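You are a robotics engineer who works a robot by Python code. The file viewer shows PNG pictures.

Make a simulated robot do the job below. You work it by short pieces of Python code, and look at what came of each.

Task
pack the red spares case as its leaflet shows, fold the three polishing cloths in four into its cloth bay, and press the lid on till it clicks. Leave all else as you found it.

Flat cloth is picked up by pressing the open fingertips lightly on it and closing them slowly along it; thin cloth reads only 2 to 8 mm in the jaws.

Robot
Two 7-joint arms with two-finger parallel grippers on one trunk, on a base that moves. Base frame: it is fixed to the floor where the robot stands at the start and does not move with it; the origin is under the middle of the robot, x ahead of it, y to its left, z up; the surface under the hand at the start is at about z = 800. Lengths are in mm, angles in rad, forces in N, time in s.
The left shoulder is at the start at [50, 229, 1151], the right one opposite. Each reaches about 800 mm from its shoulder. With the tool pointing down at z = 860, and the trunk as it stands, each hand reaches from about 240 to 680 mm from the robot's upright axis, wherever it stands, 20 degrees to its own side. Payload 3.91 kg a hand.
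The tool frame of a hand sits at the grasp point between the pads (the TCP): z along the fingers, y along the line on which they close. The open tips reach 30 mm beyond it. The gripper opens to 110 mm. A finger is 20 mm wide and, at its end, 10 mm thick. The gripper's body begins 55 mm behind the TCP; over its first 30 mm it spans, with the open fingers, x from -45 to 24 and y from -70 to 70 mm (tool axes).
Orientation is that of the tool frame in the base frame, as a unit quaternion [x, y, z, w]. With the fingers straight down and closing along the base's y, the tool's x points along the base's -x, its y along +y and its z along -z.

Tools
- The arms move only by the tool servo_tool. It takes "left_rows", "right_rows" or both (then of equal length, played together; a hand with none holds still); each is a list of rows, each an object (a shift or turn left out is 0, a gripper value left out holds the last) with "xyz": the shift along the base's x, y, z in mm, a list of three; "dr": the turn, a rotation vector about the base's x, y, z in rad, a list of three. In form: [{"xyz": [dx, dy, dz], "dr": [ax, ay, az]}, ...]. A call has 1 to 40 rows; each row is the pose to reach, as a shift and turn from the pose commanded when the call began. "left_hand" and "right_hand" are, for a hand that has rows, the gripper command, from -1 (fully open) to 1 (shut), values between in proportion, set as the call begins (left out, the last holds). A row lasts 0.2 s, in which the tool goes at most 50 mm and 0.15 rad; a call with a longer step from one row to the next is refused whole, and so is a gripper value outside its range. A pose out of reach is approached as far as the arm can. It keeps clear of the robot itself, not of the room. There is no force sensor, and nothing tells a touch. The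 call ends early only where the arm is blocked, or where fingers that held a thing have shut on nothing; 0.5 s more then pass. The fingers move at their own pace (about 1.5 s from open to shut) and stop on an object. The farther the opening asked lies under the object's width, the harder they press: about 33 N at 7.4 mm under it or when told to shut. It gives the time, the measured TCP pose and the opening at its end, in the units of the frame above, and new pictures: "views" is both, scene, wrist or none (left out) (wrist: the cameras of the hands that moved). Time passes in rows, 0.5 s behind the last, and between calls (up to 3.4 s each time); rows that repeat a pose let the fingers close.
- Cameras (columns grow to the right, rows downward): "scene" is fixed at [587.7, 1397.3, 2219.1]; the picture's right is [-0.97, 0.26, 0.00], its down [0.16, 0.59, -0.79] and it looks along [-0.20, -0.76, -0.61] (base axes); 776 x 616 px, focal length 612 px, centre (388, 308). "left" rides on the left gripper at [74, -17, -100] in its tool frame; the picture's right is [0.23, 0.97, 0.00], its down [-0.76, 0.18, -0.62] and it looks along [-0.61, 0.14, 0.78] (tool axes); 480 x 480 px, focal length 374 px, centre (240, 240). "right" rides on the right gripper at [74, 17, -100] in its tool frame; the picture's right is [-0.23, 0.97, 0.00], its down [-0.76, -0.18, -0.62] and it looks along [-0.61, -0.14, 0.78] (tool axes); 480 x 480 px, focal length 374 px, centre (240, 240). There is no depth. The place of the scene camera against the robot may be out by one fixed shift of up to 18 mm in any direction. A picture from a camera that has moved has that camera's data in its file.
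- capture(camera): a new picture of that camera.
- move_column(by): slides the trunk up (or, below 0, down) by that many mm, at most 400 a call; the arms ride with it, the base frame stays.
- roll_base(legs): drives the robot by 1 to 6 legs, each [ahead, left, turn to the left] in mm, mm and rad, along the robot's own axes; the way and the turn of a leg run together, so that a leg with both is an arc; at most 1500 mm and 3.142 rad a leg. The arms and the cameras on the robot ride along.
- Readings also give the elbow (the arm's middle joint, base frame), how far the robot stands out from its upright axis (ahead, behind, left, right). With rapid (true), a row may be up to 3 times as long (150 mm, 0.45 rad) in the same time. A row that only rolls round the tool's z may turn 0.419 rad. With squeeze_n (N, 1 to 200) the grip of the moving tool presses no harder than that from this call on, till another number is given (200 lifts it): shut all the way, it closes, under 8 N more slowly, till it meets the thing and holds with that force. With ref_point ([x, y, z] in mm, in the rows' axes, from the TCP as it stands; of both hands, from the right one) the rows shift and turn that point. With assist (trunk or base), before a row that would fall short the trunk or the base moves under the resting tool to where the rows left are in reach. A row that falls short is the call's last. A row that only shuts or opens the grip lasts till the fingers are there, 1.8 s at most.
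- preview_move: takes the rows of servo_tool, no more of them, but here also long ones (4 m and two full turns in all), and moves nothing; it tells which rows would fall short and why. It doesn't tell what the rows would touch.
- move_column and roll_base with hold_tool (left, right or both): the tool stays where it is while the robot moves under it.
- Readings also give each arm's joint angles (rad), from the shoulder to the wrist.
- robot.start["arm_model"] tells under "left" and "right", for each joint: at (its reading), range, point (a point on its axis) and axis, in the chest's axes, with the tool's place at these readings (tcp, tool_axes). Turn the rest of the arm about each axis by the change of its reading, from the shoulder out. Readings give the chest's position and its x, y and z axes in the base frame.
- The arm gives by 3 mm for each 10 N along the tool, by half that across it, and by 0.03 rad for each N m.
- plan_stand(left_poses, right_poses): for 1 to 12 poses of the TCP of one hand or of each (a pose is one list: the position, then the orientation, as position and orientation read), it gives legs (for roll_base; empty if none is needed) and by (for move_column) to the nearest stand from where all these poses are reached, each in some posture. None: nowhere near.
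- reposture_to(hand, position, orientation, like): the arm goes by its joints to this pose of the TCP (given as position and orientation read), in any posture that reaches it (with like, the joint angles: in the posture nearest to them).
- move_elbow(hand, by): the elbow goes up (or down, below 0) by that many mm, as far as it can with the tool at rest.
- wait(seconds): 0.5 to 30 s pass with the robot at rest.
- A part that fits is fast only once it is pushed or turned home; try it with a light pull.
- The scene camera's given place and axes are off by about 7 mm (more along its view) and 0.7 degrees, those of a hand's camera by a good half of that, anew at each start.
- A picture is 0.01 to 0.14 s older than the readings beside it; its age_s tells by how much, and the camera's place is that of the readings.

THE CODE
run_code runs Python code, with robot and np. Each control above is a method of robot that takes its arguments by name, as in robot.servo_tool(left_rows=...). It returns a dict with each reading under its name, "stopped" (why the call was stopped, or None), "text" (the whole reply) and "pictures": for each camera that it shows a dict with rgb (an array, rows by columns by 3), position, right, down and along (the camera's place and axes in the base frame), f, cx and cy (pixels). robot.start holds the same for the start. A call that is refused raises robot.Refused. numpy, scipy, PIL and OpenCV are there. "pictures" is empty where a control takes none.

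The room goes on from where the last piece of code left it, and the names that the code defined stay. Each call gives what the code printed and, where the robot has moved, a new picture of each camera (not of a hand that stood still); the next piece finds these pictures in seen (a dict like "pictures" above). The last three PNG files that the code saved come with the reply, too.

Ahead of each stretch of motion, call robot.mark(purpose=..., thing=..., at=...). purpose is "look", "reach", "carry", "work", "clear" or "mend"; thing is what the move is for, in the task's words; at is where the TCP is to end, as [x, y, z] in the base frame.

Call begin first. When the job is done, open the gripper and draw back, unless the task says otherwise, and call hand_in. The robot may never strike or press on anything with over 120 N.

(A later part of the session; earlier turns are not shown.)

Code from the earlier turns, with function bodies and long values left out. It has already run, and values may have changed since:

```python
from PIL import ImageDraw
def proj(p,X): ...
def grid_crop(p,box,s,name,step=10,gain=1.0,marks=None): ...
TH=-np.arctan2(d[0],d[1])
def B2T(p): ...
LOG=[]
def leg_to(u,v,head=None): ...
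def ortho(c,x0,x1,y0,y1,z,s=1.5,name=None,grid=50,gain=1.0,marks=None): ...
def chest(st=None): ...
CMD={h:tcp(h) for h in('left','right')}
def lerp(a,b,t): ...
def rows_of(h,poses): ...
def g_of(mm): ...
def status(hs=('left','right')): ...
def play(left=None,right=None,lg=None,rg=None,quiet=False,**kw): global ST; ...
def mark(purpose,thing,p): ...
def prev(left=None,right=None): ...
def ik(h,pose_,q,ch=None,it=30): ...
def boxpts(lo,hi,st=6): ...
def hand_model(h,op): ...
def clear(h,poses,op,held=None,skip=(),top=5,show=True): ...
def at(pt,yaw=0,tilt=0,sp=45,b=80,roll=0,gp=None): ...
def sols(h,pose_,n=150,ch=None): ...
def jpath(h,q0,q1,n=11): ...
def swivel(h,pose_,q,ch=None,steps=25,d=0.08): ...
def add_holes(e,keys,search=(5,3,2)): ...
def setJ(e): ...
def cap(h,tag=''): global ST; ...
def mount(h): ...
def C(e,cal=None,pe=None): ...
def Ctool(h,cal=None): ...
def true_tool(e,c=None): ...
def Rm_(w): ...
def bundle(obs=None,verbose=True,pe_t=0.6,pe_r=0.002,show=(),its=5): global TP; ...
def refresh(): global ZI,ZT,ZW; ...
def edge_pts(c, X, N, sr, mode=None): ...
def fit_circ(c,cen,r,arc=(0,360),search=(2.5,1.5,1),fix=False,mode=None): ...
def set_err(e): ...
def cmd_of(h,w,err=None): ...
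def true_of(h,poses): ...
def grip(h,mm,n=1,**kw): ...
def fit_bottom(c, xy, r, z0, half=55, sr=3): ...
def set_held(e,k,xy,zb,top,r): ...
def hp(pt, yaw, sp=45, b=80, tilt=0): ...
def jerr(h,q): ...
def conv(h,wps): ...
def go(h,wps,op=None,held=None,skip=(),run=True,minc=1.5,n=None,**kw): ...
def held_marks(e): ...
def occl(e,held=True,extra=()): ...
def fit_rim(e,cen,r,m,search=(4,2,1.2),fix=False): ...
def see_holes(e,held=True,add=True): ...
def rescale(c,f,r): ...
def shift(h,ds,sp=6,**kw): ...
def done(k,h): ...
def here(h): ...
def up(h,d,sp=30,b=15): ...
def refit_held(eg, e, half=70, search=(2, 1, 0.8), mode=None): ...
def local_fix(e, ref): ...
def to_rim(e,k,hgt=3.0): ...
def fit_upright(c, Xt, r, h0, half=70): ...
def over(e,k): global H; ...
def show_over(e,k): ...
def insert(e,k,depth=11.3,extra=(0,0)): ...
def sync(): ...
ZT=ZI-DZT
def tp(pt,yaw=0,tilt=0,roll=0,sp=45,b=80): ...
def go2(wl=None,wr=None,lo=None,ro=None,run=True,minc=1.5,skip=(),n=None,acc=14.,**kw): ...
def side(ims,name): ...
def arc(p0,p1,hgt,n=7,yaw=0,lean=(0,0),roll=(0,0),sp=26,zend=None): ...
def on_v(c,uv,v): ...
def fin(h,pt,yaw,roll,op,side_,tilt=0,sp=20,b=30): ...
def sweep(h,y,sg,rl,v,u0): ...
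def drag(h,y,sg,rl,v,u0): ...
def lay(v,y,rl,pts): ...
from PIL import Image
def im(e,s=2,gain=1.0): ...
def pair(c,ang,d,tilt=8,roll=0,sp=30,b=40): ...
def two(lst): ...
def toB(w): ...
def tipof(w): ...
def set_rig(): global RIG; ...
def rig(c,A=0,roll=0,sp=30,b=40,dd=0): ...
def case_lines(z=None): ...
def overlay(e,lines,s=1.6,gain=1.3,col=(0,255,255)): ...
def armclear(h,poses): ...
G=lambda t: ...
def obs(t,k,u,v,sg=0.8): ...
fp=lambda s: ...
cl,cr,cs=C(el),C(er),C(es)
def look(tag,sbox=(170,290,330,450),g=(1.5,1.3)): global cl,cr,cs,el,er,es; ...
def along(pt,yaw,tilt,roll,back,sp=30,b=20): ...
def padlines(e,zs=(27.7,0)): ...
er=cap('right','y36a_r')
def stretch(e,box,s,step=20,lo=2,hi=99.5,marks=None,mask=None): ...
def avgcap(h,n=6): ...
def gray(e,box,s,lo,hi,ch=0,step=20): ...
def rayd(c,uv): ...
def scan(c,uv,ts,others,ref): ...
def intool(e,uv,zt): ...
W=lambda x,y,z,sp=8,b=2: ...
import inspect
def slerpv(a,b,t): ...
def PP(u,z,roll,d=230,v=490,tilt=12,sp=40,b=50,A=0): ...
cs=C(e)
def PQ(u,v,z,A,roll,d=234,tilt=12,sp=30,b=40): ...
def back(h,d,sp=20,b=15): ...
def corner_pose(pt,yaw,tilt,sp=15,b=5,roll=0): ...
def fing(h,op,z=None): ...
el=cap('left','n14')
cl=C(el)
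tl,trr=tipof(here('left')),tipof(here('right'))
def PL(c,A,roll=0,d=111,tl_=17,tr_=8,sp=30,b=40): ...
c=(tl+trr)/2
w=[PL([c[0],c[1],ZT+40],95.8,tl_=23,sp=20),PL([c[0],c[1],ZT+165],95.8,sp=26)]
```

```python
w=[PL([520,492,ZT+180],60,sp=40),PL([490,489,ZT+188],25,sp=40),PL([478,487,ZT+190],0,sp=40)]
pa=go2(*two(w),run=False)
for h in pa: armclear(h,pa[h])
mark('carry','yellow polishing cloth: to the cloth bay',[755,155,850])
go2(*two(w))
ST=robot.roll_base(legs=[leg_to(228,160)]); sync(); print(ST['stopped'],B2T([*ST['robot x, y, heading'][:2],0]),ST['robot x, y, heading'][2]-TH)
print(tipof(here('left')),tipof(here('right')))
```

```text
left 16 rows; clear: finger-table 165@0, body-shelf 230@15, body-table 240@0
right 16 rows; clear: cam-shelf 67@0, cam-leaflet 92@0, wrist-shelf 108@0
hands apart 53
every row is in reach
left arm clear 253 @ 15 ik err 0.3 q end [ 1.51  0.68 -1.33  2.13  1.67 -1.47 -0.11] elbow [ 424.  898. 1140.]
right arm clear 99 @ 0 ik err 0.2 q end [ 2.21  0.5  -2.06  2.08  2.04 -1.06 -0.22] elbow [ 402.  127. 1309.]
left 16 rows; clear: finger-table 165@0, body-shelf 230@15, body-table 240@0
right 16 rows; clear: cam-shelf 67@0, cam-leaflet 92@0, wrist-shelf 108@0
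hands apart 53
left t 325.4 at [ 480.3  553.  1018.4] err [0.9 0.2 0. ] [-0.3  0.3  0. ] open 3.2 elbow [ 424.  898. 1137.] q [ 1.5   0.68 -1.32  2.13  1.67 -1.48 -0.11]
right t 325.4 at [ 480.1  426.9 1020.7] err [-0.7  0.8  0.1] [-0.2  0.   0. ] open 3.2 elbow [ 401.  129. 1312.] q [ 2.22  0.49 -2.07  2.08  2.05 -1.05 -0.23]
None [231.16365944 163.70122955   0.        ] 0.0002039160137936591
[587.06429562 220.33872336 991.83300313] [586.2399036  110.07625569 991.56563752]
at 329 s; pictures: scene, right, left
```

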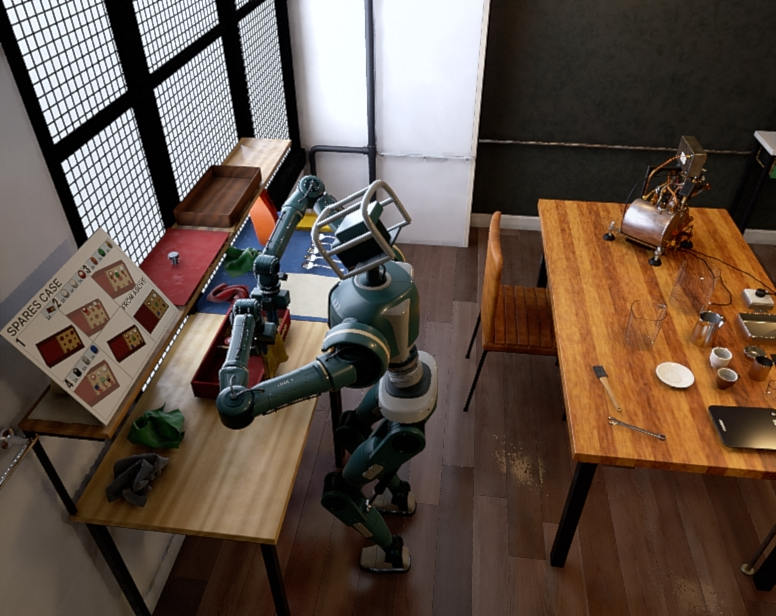

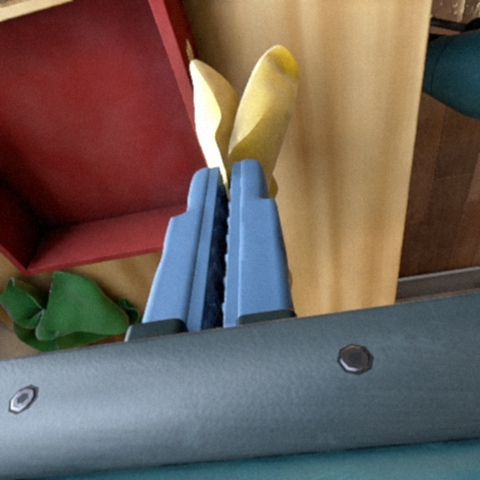

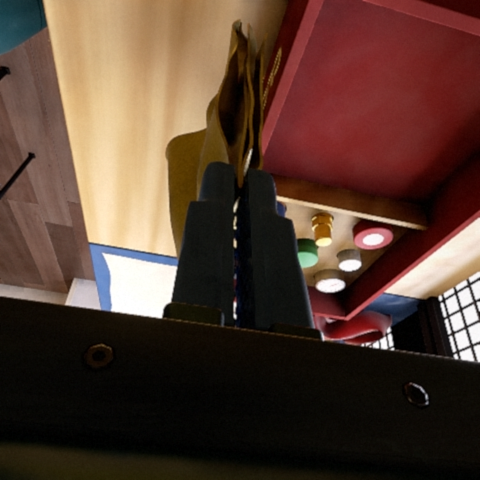

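```python
look('n17',None)
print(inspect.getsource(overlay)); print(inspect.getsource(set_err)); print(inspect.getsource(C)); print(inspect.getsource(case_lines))
a=overlay(el,case_lines()); b=overlay(er,case_lines())
print(type(a))
side([a,b],'w_now.png')
w=[PL([592,150,962],0,-8),PL([640,150,935],0,-20),PL([695,150,895],0,-25),PL([738,150,858],0,-25,sp=20),PL([756,150,827],0,-25,sp=14)]
pa=go2(*two(w),run=False)
for h in pa: armclear(h,pa[h])
```

```text
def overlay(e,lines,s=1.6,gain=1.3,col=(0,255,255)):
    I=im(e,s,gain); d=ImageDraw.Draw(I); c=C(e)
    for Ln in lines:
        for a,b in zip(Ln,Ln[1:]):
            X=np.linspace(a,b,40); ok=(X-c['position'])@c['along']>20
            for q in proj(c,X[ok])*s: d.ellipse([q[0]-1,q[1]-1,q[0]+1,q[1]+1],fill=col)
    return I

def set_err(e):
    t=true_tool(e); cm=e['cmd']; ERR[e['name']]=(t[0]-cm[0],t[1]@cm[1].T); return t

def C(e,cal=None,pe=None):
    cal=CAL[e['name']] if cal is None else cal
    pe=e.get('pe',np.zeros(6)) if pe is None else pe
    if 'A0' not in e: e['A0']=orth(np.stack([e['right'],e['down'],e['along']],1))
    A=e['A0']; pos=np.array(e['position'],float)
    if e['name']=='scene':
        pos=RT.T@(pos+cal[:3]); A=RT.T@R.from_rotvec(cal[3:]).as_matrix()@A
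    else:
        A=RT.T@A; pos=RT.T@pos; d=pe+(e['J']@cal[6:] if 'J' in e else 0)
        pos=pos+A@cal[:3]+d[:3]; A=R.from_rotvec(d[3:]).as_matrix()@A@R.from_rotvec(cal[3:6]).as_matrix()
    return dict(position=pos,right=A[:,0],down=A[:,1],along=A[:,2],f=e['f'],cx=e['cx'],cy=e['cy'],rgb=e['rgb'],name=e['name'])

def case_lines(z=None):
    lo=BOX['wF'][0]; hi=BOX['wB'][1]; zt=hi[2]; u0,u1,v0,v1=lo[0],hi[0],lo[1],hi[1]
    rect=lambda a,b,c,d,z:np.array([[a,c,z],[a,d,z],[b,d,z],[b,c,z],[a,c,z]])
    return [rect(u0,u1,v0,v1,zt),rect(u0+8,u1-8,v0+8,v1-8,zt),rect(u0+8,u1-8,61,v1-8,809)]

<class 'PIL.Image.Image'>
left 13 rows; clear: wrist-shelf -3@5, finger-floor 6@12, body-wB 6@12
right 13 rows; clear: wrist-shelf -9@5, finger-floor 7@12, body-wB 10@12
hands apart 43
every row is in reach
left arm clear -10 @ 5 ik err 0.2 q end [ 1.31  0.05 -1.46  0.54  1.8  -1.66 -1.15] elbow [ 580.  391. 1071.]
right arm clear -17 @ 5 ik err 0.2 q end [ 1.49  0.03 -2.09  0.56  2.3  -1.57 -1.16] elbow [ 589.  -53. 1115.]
at 330 s; pictures: scene, w_now.png
```

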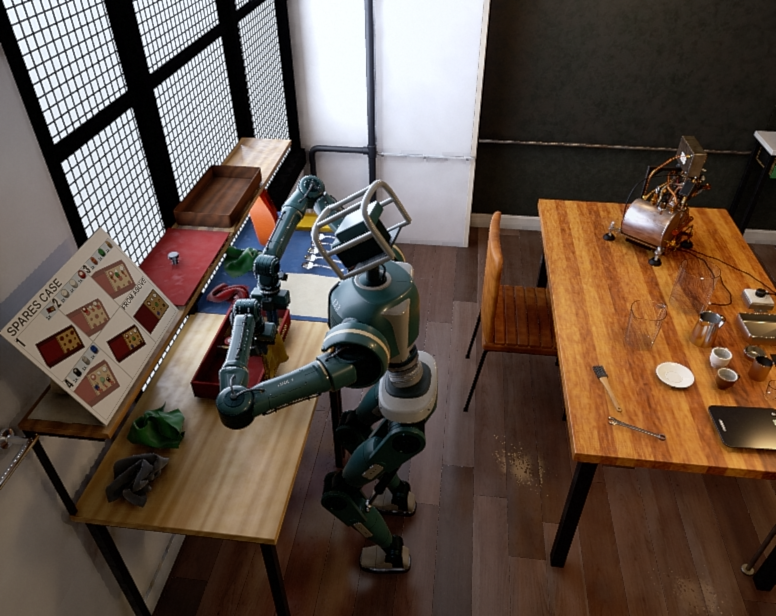

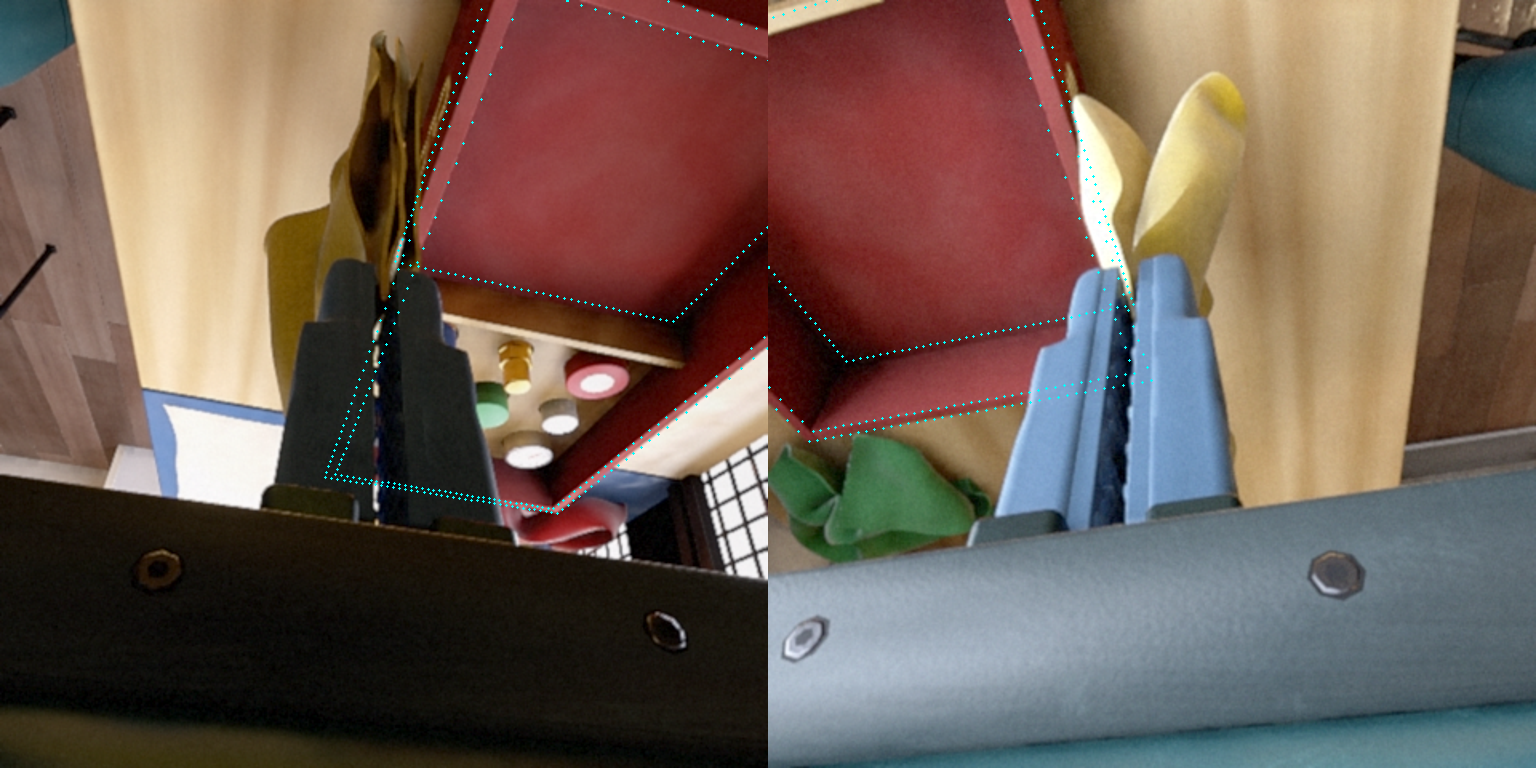

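```python
w=[PL([592,152,950],0,0),PL([628,151,922],0,0),PL([675,150,888],0,0),PL([712,150,858],0,-7,sp=22),PL([738,150,842],0,-16,sp=16,b=15),PL([754,150,830],0,-20,sp=12)]
pa=go2(*two(w),run=False)
for h in pa: armclear(h,pa[h])
```

```text
left 14 rows; clear: finger-floor 10@13, body-wB 11@13, body-wL 12@13
right 14 rows; clear: finger-floor 11@13, body-wB 17@13, finger-div 22@13
hands apart 47
every row is in reach
left arm clear 31 @ 8 ik err 0.2 q end [ 1.3   0.17 -1.44  0.8   1.76 -1.56 -1.02] elbow [ 578.  429. 1069.]
right arm clear 16 @ 10 ik err 0.3 q end [ 1.56  0.13 -2.08  0.81  2.24 -1.42 -1.05] elbow [ 590.  -85. 1136.]
at 330 s; pictures: scene
```

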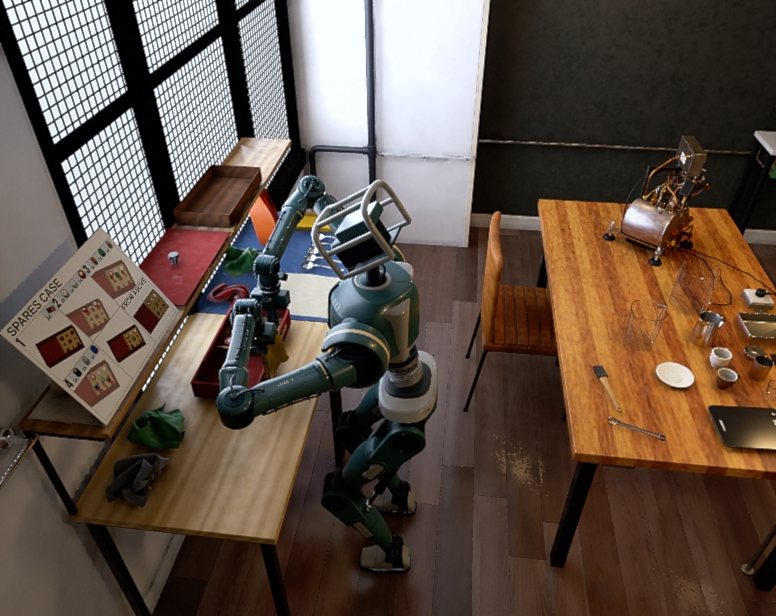

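```python
ST=robot.move_column(by=-45); sync(); print(chest()[0],tipof(here('left')),tipof(here('right')))
w=[PL([628,153,922],0,0),PL([675,150,888],0,0),PL([712,150,858],0,-7,sp=22),PL([738,150,842],0,-16,sp=16,b=15),PL([754,150,830],0,-20,sp=12)]
pa=go2(*two(w),run=False)
for h in pa: armclear(h,pa[h])
```

```text
[ 229.93596479  165.4768325  1103.4       ] [587.40599015 219.85908187 947.719571  ] [586.42544527 109.81135559 947.36769749]
left 12 rows; clear: finger-floor 10@11, body-wB 11@11, body-wL 12@11
right 12 rows; clear: finger-floor 11@11, body-wB 17@11, finger-div 22@11
hands apart 47
every row is in reach
left arm clear 31 @ 6 ik err 0.0 q end [ 1.36  0.2  -1.42  0.88  1.79 -1.63 -0.95] elbow [ 581.  439. 1044.]
right arm clear 20 @ 8 ik err 0.0 q end [ 1.65  0.16 -2.07  0.88  2.27 -1.47 -1.01] elbow [ 589.  -95. 1119.]
at 331 s; pictures: scene, right, left
```

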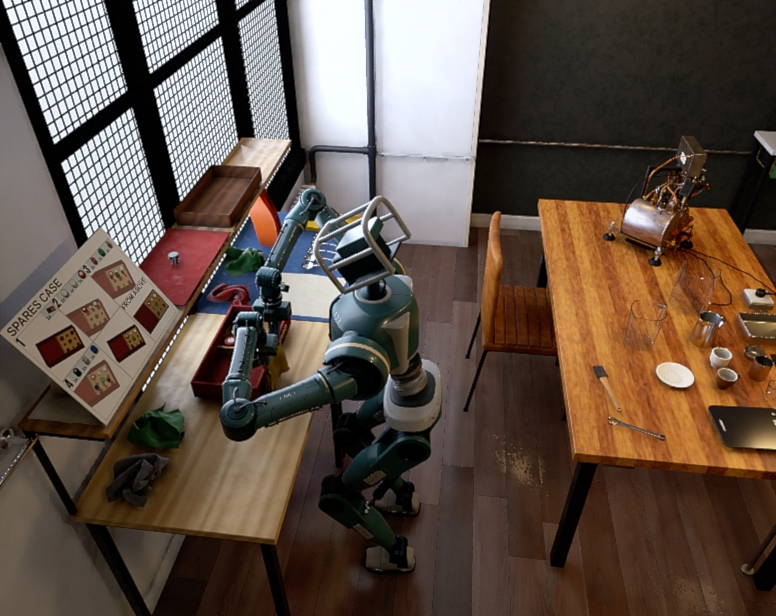

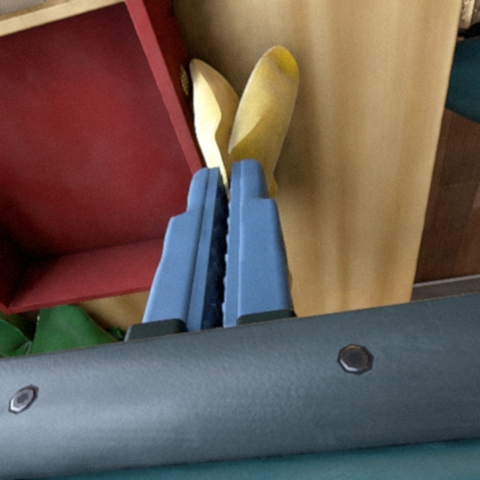

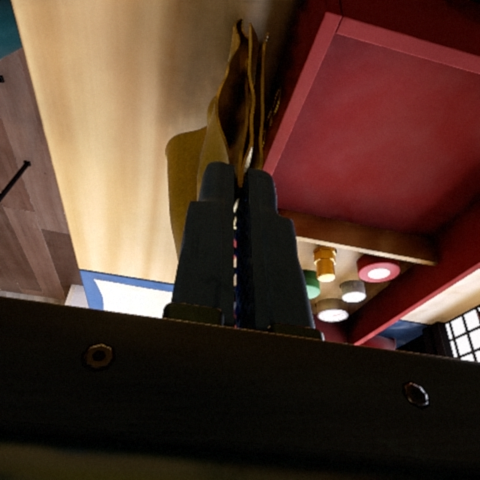

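```python
go2(*two(w))
look('n18',(170,300,310,440))
```

```text
left 12 rows; clear: finger-floor 10@11, body-wB 11@11, body-wL 12@11
right 12 rows; clear: finger-floor 11@11, body-wB 17@11, finger-div 22@11
hands apart 47
left t 333.7 at [764.6 216.3 855.9] err [-0.2  0.1  0.5] [-0.4  0.  -0.2] open 3.6 elbow [ 581.  438. 1041.] q [ 1.35  0.2  -1.39  0.88  1.77 -1.63 -0.96]
right t 333.7 at [765.9  87.4 857. ] err [-0.5 -0.  -0.1] [ 0.2  0.  -0.2] open 3.2 elbow [ 589.  -97. 1116.] q [ 1.64  0.17 -2.04  0.88  2.25 -1.48 -1.  ]
at 334 s; pictures: scene, right, left, w_now.png, s_now.png
```

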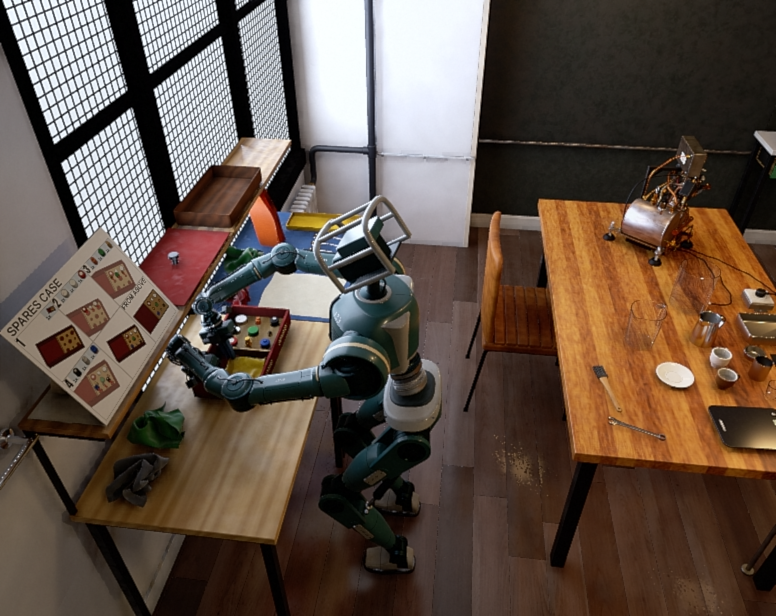

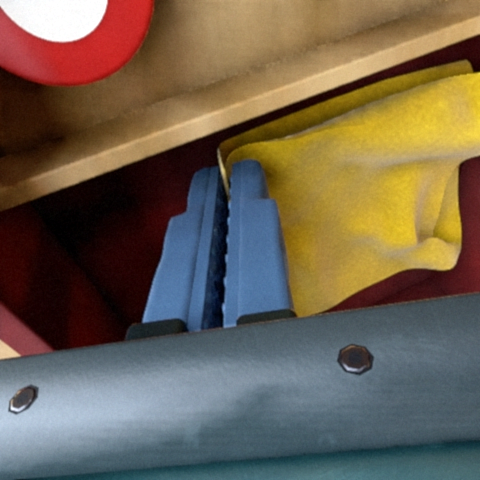

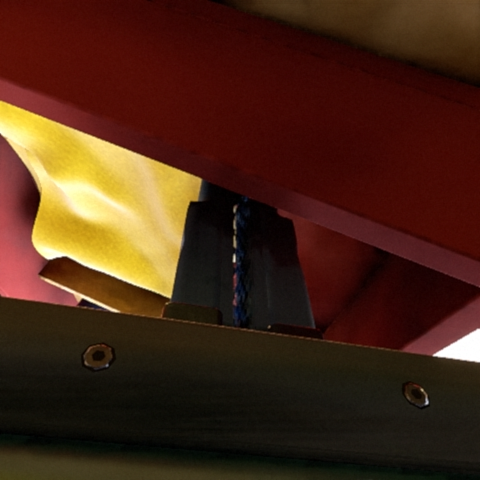

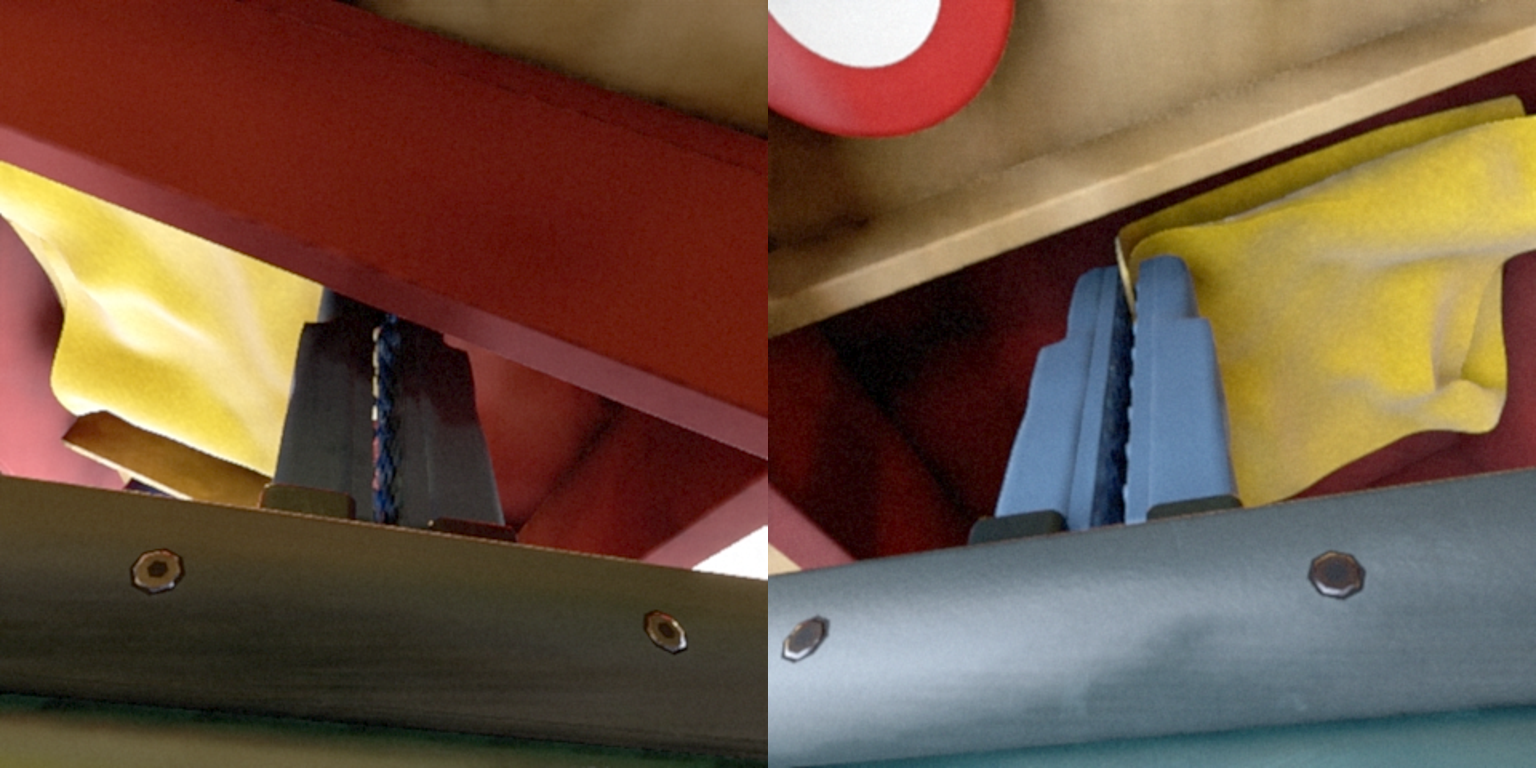

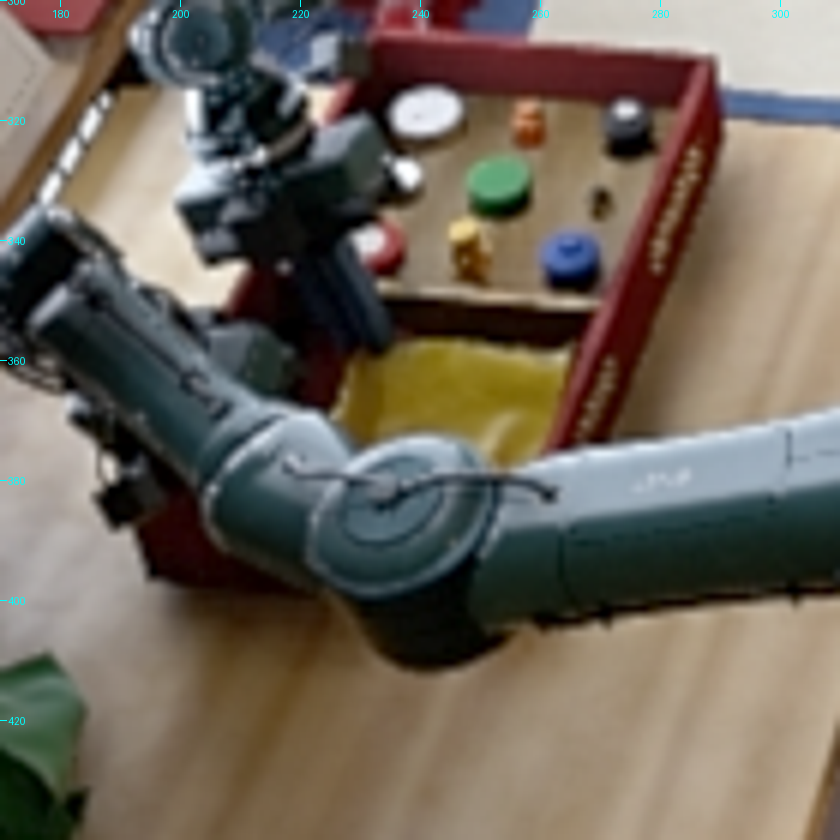

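```python
side([ortho(cl,600,830,50,260,824,3,gain=1.2,grid=20),ortho(cr,600,830,50,260,824,3,gain=1.2,grid=20),ortho(cs,600,830,50,260,824,3,gain=1.4,grid=20)],'s_now.png')
```

```text
at 334 s; pictures: s_now.png
```

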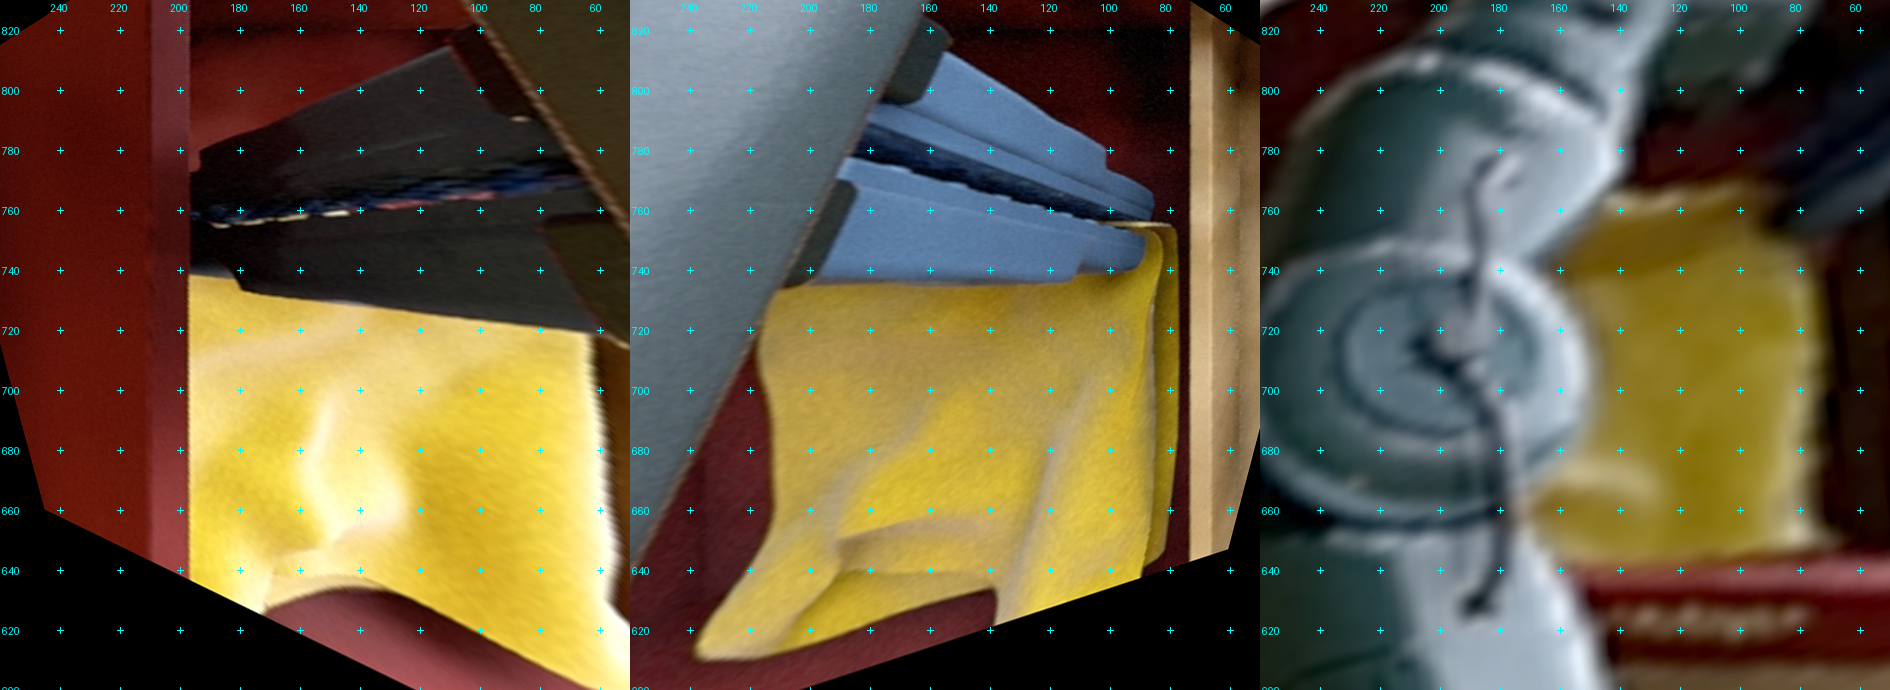

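```python
w=[PL([770,152,828],0,-13,sp=10)]
go2(*two(w))
mark('clear','yellow polishing cloth: let go in the bay',[770,152,858])
play(left=[CMD['left']],right=[CMD['right']],lg=16,rg=16,quiet=True)
look('n19',(170,300,310,440))
```

```text
left 5 rows; clear: finger-floor 9@4, body-wB 13@0, body-wL 13@0
right 5 rows; clear: finger-floor 10@4, body-wB 19@0, finger-div 22@0
hands apart 48
left t 335.1 at [777.5 218.  855.9] err [-0.1 -0.6  1.5] [-0.4  0.3 -0.1] open 3.6 elbow [ 579.  452. 1042.] q [ 1.36  0.24 -1.39  0.96  1.71 -1.54 -0.92]
right t 335.1 at [779.3  88.8 856.4] err [ 0.  -0.5  0.2] [ 0.3  0.1 -0.1] open 3.2 elbow [ 588. -103. 1128.] q [ 1.68  0.19 -2.08  0.95  2.22 -1.35 -0.97]
at 340 s; pictures: scene, right, left, w_now.png, s_now.png
```

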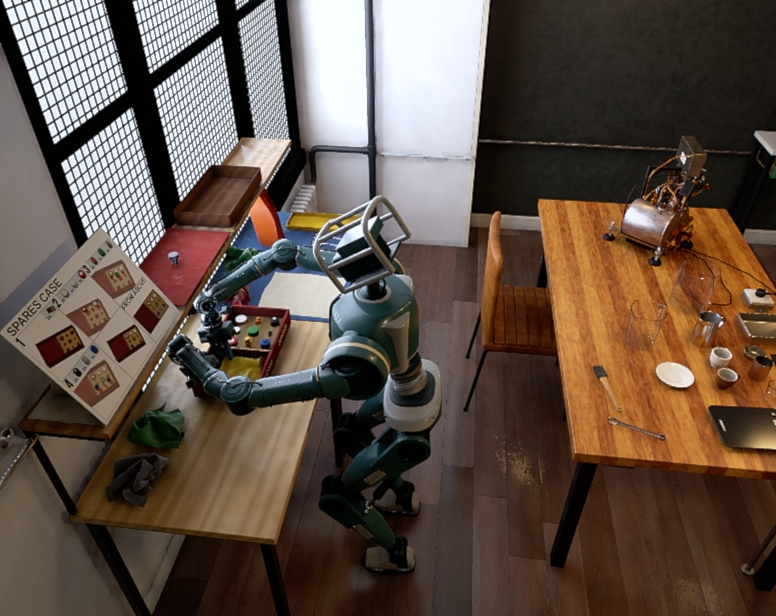

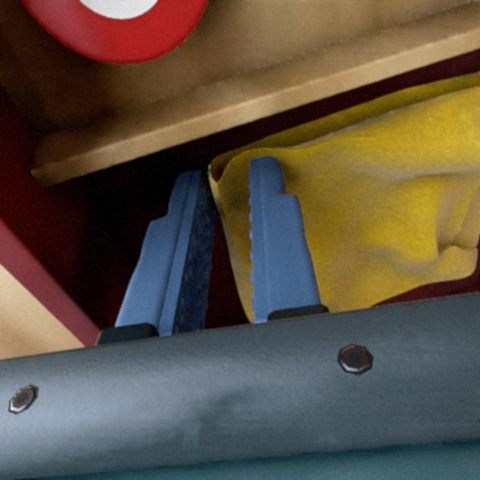

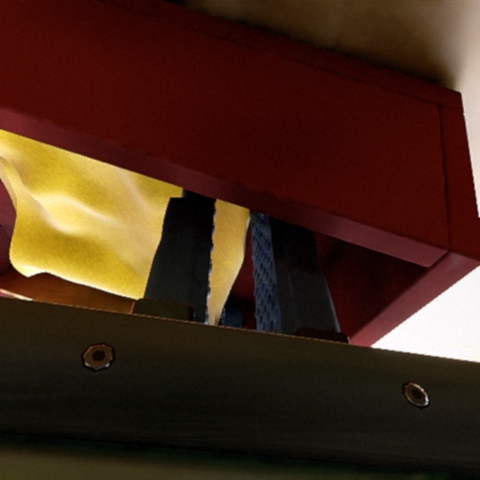

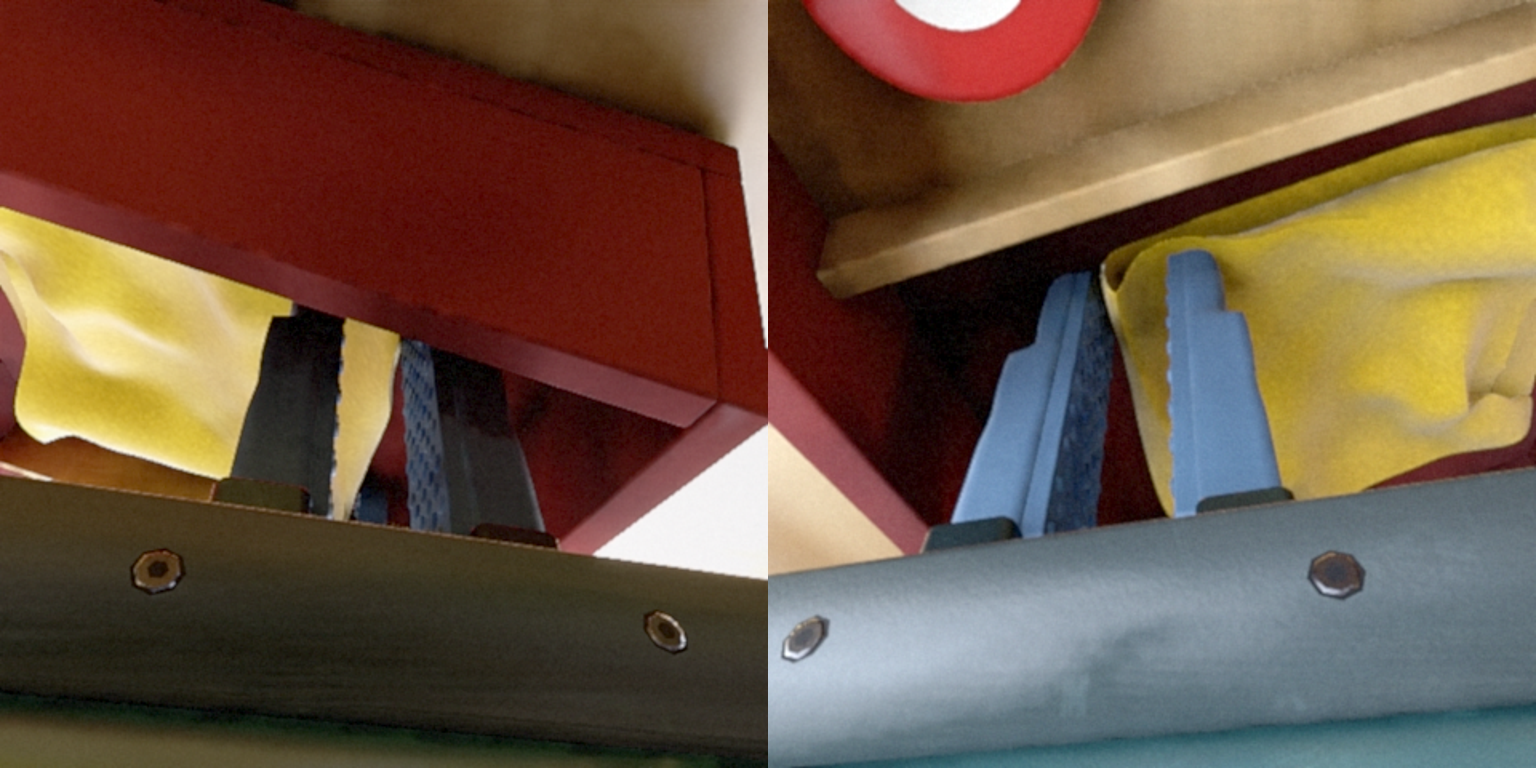

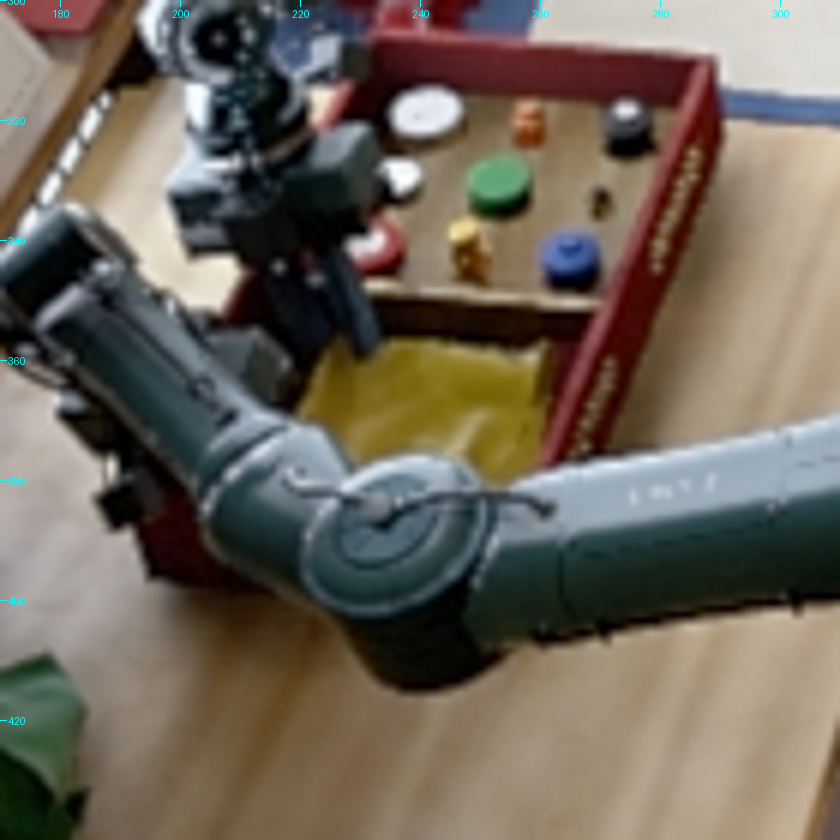

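```python
w=[PL([775,152,846],0,-7,sp=16,b=12),PL([770,152,868],0,10,sp=22,b=20),PL([735,155,905],0,22,d=125,sp=35),PL([680,158,950],0,18,d=150,sp=35)]
pa=go2(*two(w),run=False)
for h in pa: armclear(h,pa[h])
mark('clear','yellow polishing cloth: draw back from the bay',[670,158,975])
go2(*two(w))
look('n20',(170,300,310,440))
side([ortho(cl,600,830,50,260,824,3,gain=1.2,grid=20),ortho(cr,600,830,50,260,824,3,gain=1.2,grid=20),ortho(cs,600,830,50,260,824,3,gain=1.4,grid=20)],'s_now.png')
```

```text
left 12 rows; clear: finger-floor 14@0, finger-wB 19@0, finger-wL 19@0
right 12 rows; clear: finger-floor 16@0, finger-wB 19@0, wrist-shelf 22@4
hands apart 53
every row is in reach
left arm clear 23 @ 4 ik err 0.2 q end [ 1.53  0.7  -1.38  2.05  1.37 -1.38 -0.16] elbow [ 528.  580. 1099.]
right arm clear 10 @ 3 ik err 0.2 q end [ 2.32  0.48 -2.25  2.02  1.78 -0.87 -0.18] elbow [ 497. -191. 1287.]
left 12 rows; clear: finger-floor 14@0, finger-wB 19@0, finger-wL 19@0
right 12 rows; clear: finger-floor 16@0, finger-wB 19@0, wrist-shelf 22@4
hands apart 53
left t 343.1 at [671.8 243.6 974.9] err [-1.1  0.3 -0.9] [-0.3 -0.2  0.2] open 15.5 elbow [ 527.  582. 1099.] q [ 1.54  0.71 -1.39  2.06  1.36 -1.37 -0.16]
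right t 343.1 at [673.5  77.1 977.8] err [-0.6 -0.8 -0.3] [ 0.1 -0.1  0.1] open 16.2 elbow [ 508. -212. 1255.] q [ 2.2   0.56 -2.11  2.03  1.68 -1.   -0.15]
at 343 s; pictures: scene, right, left, w_now.png, s_now.png
```

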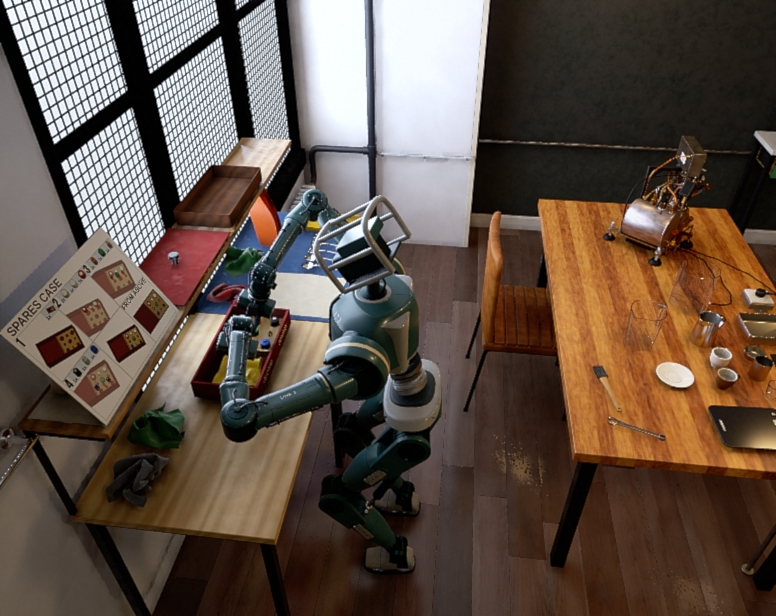

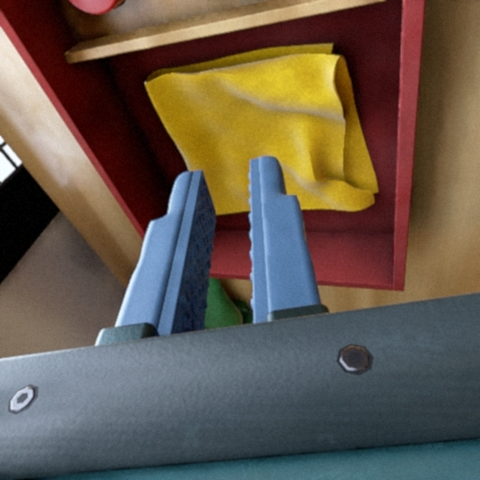

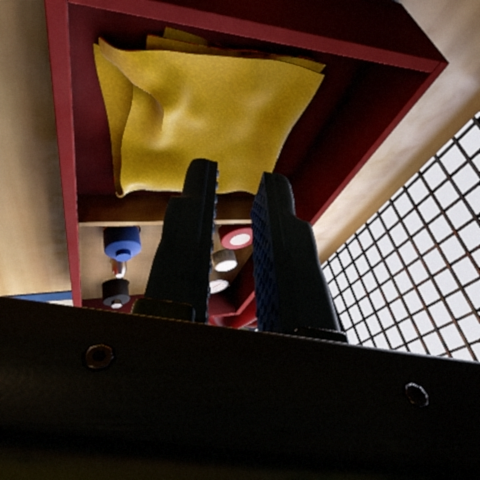

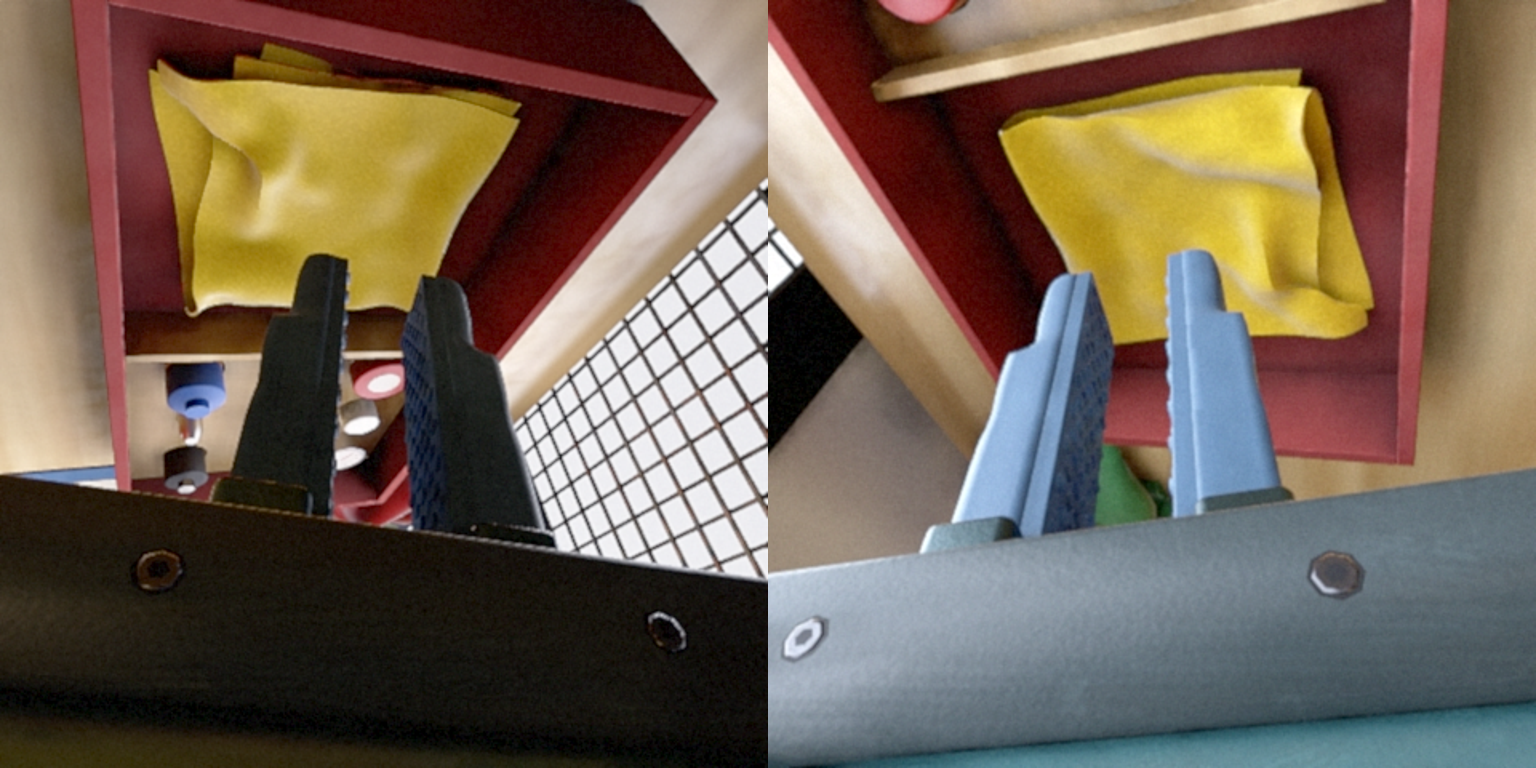

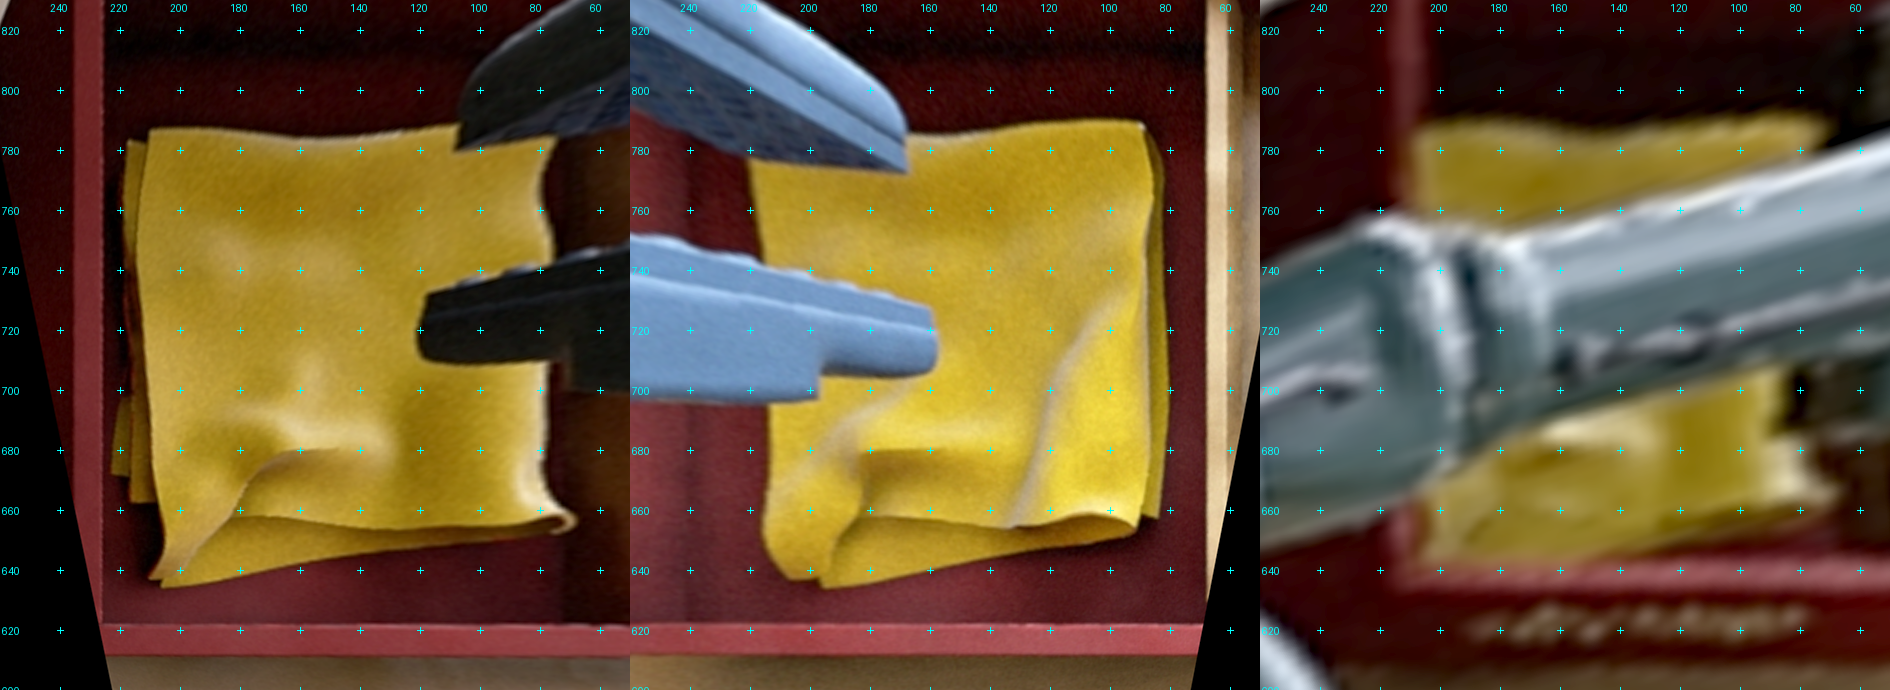

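```python
def views_of(P,rad,n=8,since=0,minpx=0):
    out=[]
    for i,e in enumerate(LOG[since:],since):
        if e['name']=='scene': continue
        c=C(e); d=P-c['position']; z=d@c['along']
        if z<30: continue
        uv=proj(c,P); r=rad*c['f']/z
        if uv[0]>r*.3 and uv[0]<480-r*.3 and uv[1]>r*.3 and uv[1]<310-r*.3: out.append((r,i,e['tag'],uv.round(0),c['position'].round(0)))
    out.sort(key=lambda t:-t[0]); return out[:n]
for o in views_of(np.array([880,390,820.]),90,30): print(o)
print(); 
for o in views_of(np.array([880,580,820.]),90,20): print(o)
```

```text
(np.float64(120.7859076250376), 8, 'pre gauge', array([290., 216.]), array([672., 291., 982.]))
(np.float64(73.25525032267102), 124, 'y4_r', array([278., 274.]), array([ 735.,   -4., 1017.]))
(np.float64(72.83096439180488), 117, 'y2_l', array([424., 224.]), array([ 553.,  658., 1115.]))
(np.float64(65.49379618218549), 244, 'n3_l', array([331., 279.]), array([474., 693., 982.]))
(np.float64(65.42757596785256), 273, 'n16_l', array([ 87., 269.]), array([ 385.,  461., 1065.]))
(np.float64(64.99570193899214), 121, 'y3_r', array([114., 241.]), array([ 587.,   25., 1102.]))
(np.float64(64.45036323342453), 187, 'y31_r', array([148., 214.]), array([684., -89., 971.]))
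(np.float64(63.488533310585375), 231, 'n1_l', array([429., 212.]), array([ 544.,  694., 1206.]))
(np.float64(62.773007090845155), 247, 'n4_l', array([333., 271.]), array([433., 691., 951.]))
(np.float64(59.883706348786916), 250, 'n5_l', array([354., 274.]), array([373., 684., 884.]))
(np.float64(57.538455779259024), 253, 'n6_l', array([349., 262.]), array([354., 686., 906.]))
(np.float64(45.07101550501941), 65, 'stand2', array([118., 176.]), array([ 469.,  540., 1485.]))
(np.float64(43.78980751460462), 5, 'stand1', array([274., 189.]), array([ 510.,  224., 1484.]))
(np.float64(40.894241494332945), 1, 'start', array([425., 264.]), array([ 393.,  -89., 1435.]))
(np.float64(35.86505744068327), 2, 'start', array([185., 283.]), array([ 250.,  122., 1485.]))

(np.float64(151.7877811126575), 83, 'swept', array([398., 246.]), array([724., 698., 961.]))
(np.float64(92.10008561291369), 95, 'hanging', array([ 51., 281.]), array([ 639.,  371., 1080.]))
(np.float64(85.60640051714864), 244, 'n3_l', array([442., 180.]), array([474., 693., 982.]))
(np.float64(80.57687933181964), 247, 'n4_l', array([438., 172.]), array([433., 691., 951.]))
(np.float64(78.03356226023327), 245, 'n3_r', array([ 65., 222.]), array([545., 281., 979.]))
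(np.float64(75.2508166297719), 250, 'n5_l', array([457., 180.]), array([373., 684., 884.]))
(np.float64(72.19149229762711), 248, 'n4_r', array([ 77., 220.]), array([498., 269., 948.]))
(np.float64(71.5814337816985), 253, 'n6_l', array([445., 168.]), array([354., 686., 906.]))
(np.float64(67.95258414345962), 251, 'n5_r', array([ 58., 227.]), array([435., 260., 882.]))
(np.float64(65.15733127394783), 232, 'n1_r', array([ 37., 205.]), array([ 541.,  285., 1202.]))
(np.float64(64.67053042134833), 254, 'n6_r', array([ 67., 214.]), array([416., 252., 906.]))
(np.float64(47.618945052136674), 187, 'y31_r', array([190., 237.]), array([684., -89., 971.]))
(np.float64(43.449662247482195), 65, 'stand2', array([211., 194.]), array([ 469.,  540., 1485.]))
(np.float64(42.20027864041633), 5, 'stand1', array([359., 207.]), array([ 510.,  224., 1484.]))
at 343 s; pictures: none, as the robot has not moved
```

```python
def crops(idx,P,rad,size=600,gain=1.5):
    ims=[]
    for i in idx:
        e=LOG[i]; c=C(e); uv=proj(c,P); r=rad*c['f']/((P-c['position'])@c['along'])
        b=tuple(int(x) for x in(uv[0]-r,uv[1]-r,uv[0]+r,uv[1]+r)); I=grid_crop(e,b,size/(b[2]-b[0]),None,20 if r>50 else 10,gain=gain); ImageDraw.Draw(I).text((size-120,size-16),f'{i} {e["tag"]} {c["position"].round(0)}'[:40],fill=(255,255,0)); ims.append(I)
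    return ims
Pg=np.array([885,390,820.])
ims=crops([8,117,273,231,244,65],Pg,115)
I=Image.new('RGB',(1800,1200))
for k,m in enumerate(ims): I.paste(m,(600*(k%3),600*(k//3)))
I.save('s_now.png')
side([ortho(C(LOG[8]),780,1010,280,500,ZT+5,3.6,gain=1.5,grid=20),ortho(C(LOG[65]),780,1010,280,500,ZT+5,3.6,gain=1.5,grid=20)],'w_now.png')
```

```text
at 343 s; pictures: s_now.png, w_now.png
```

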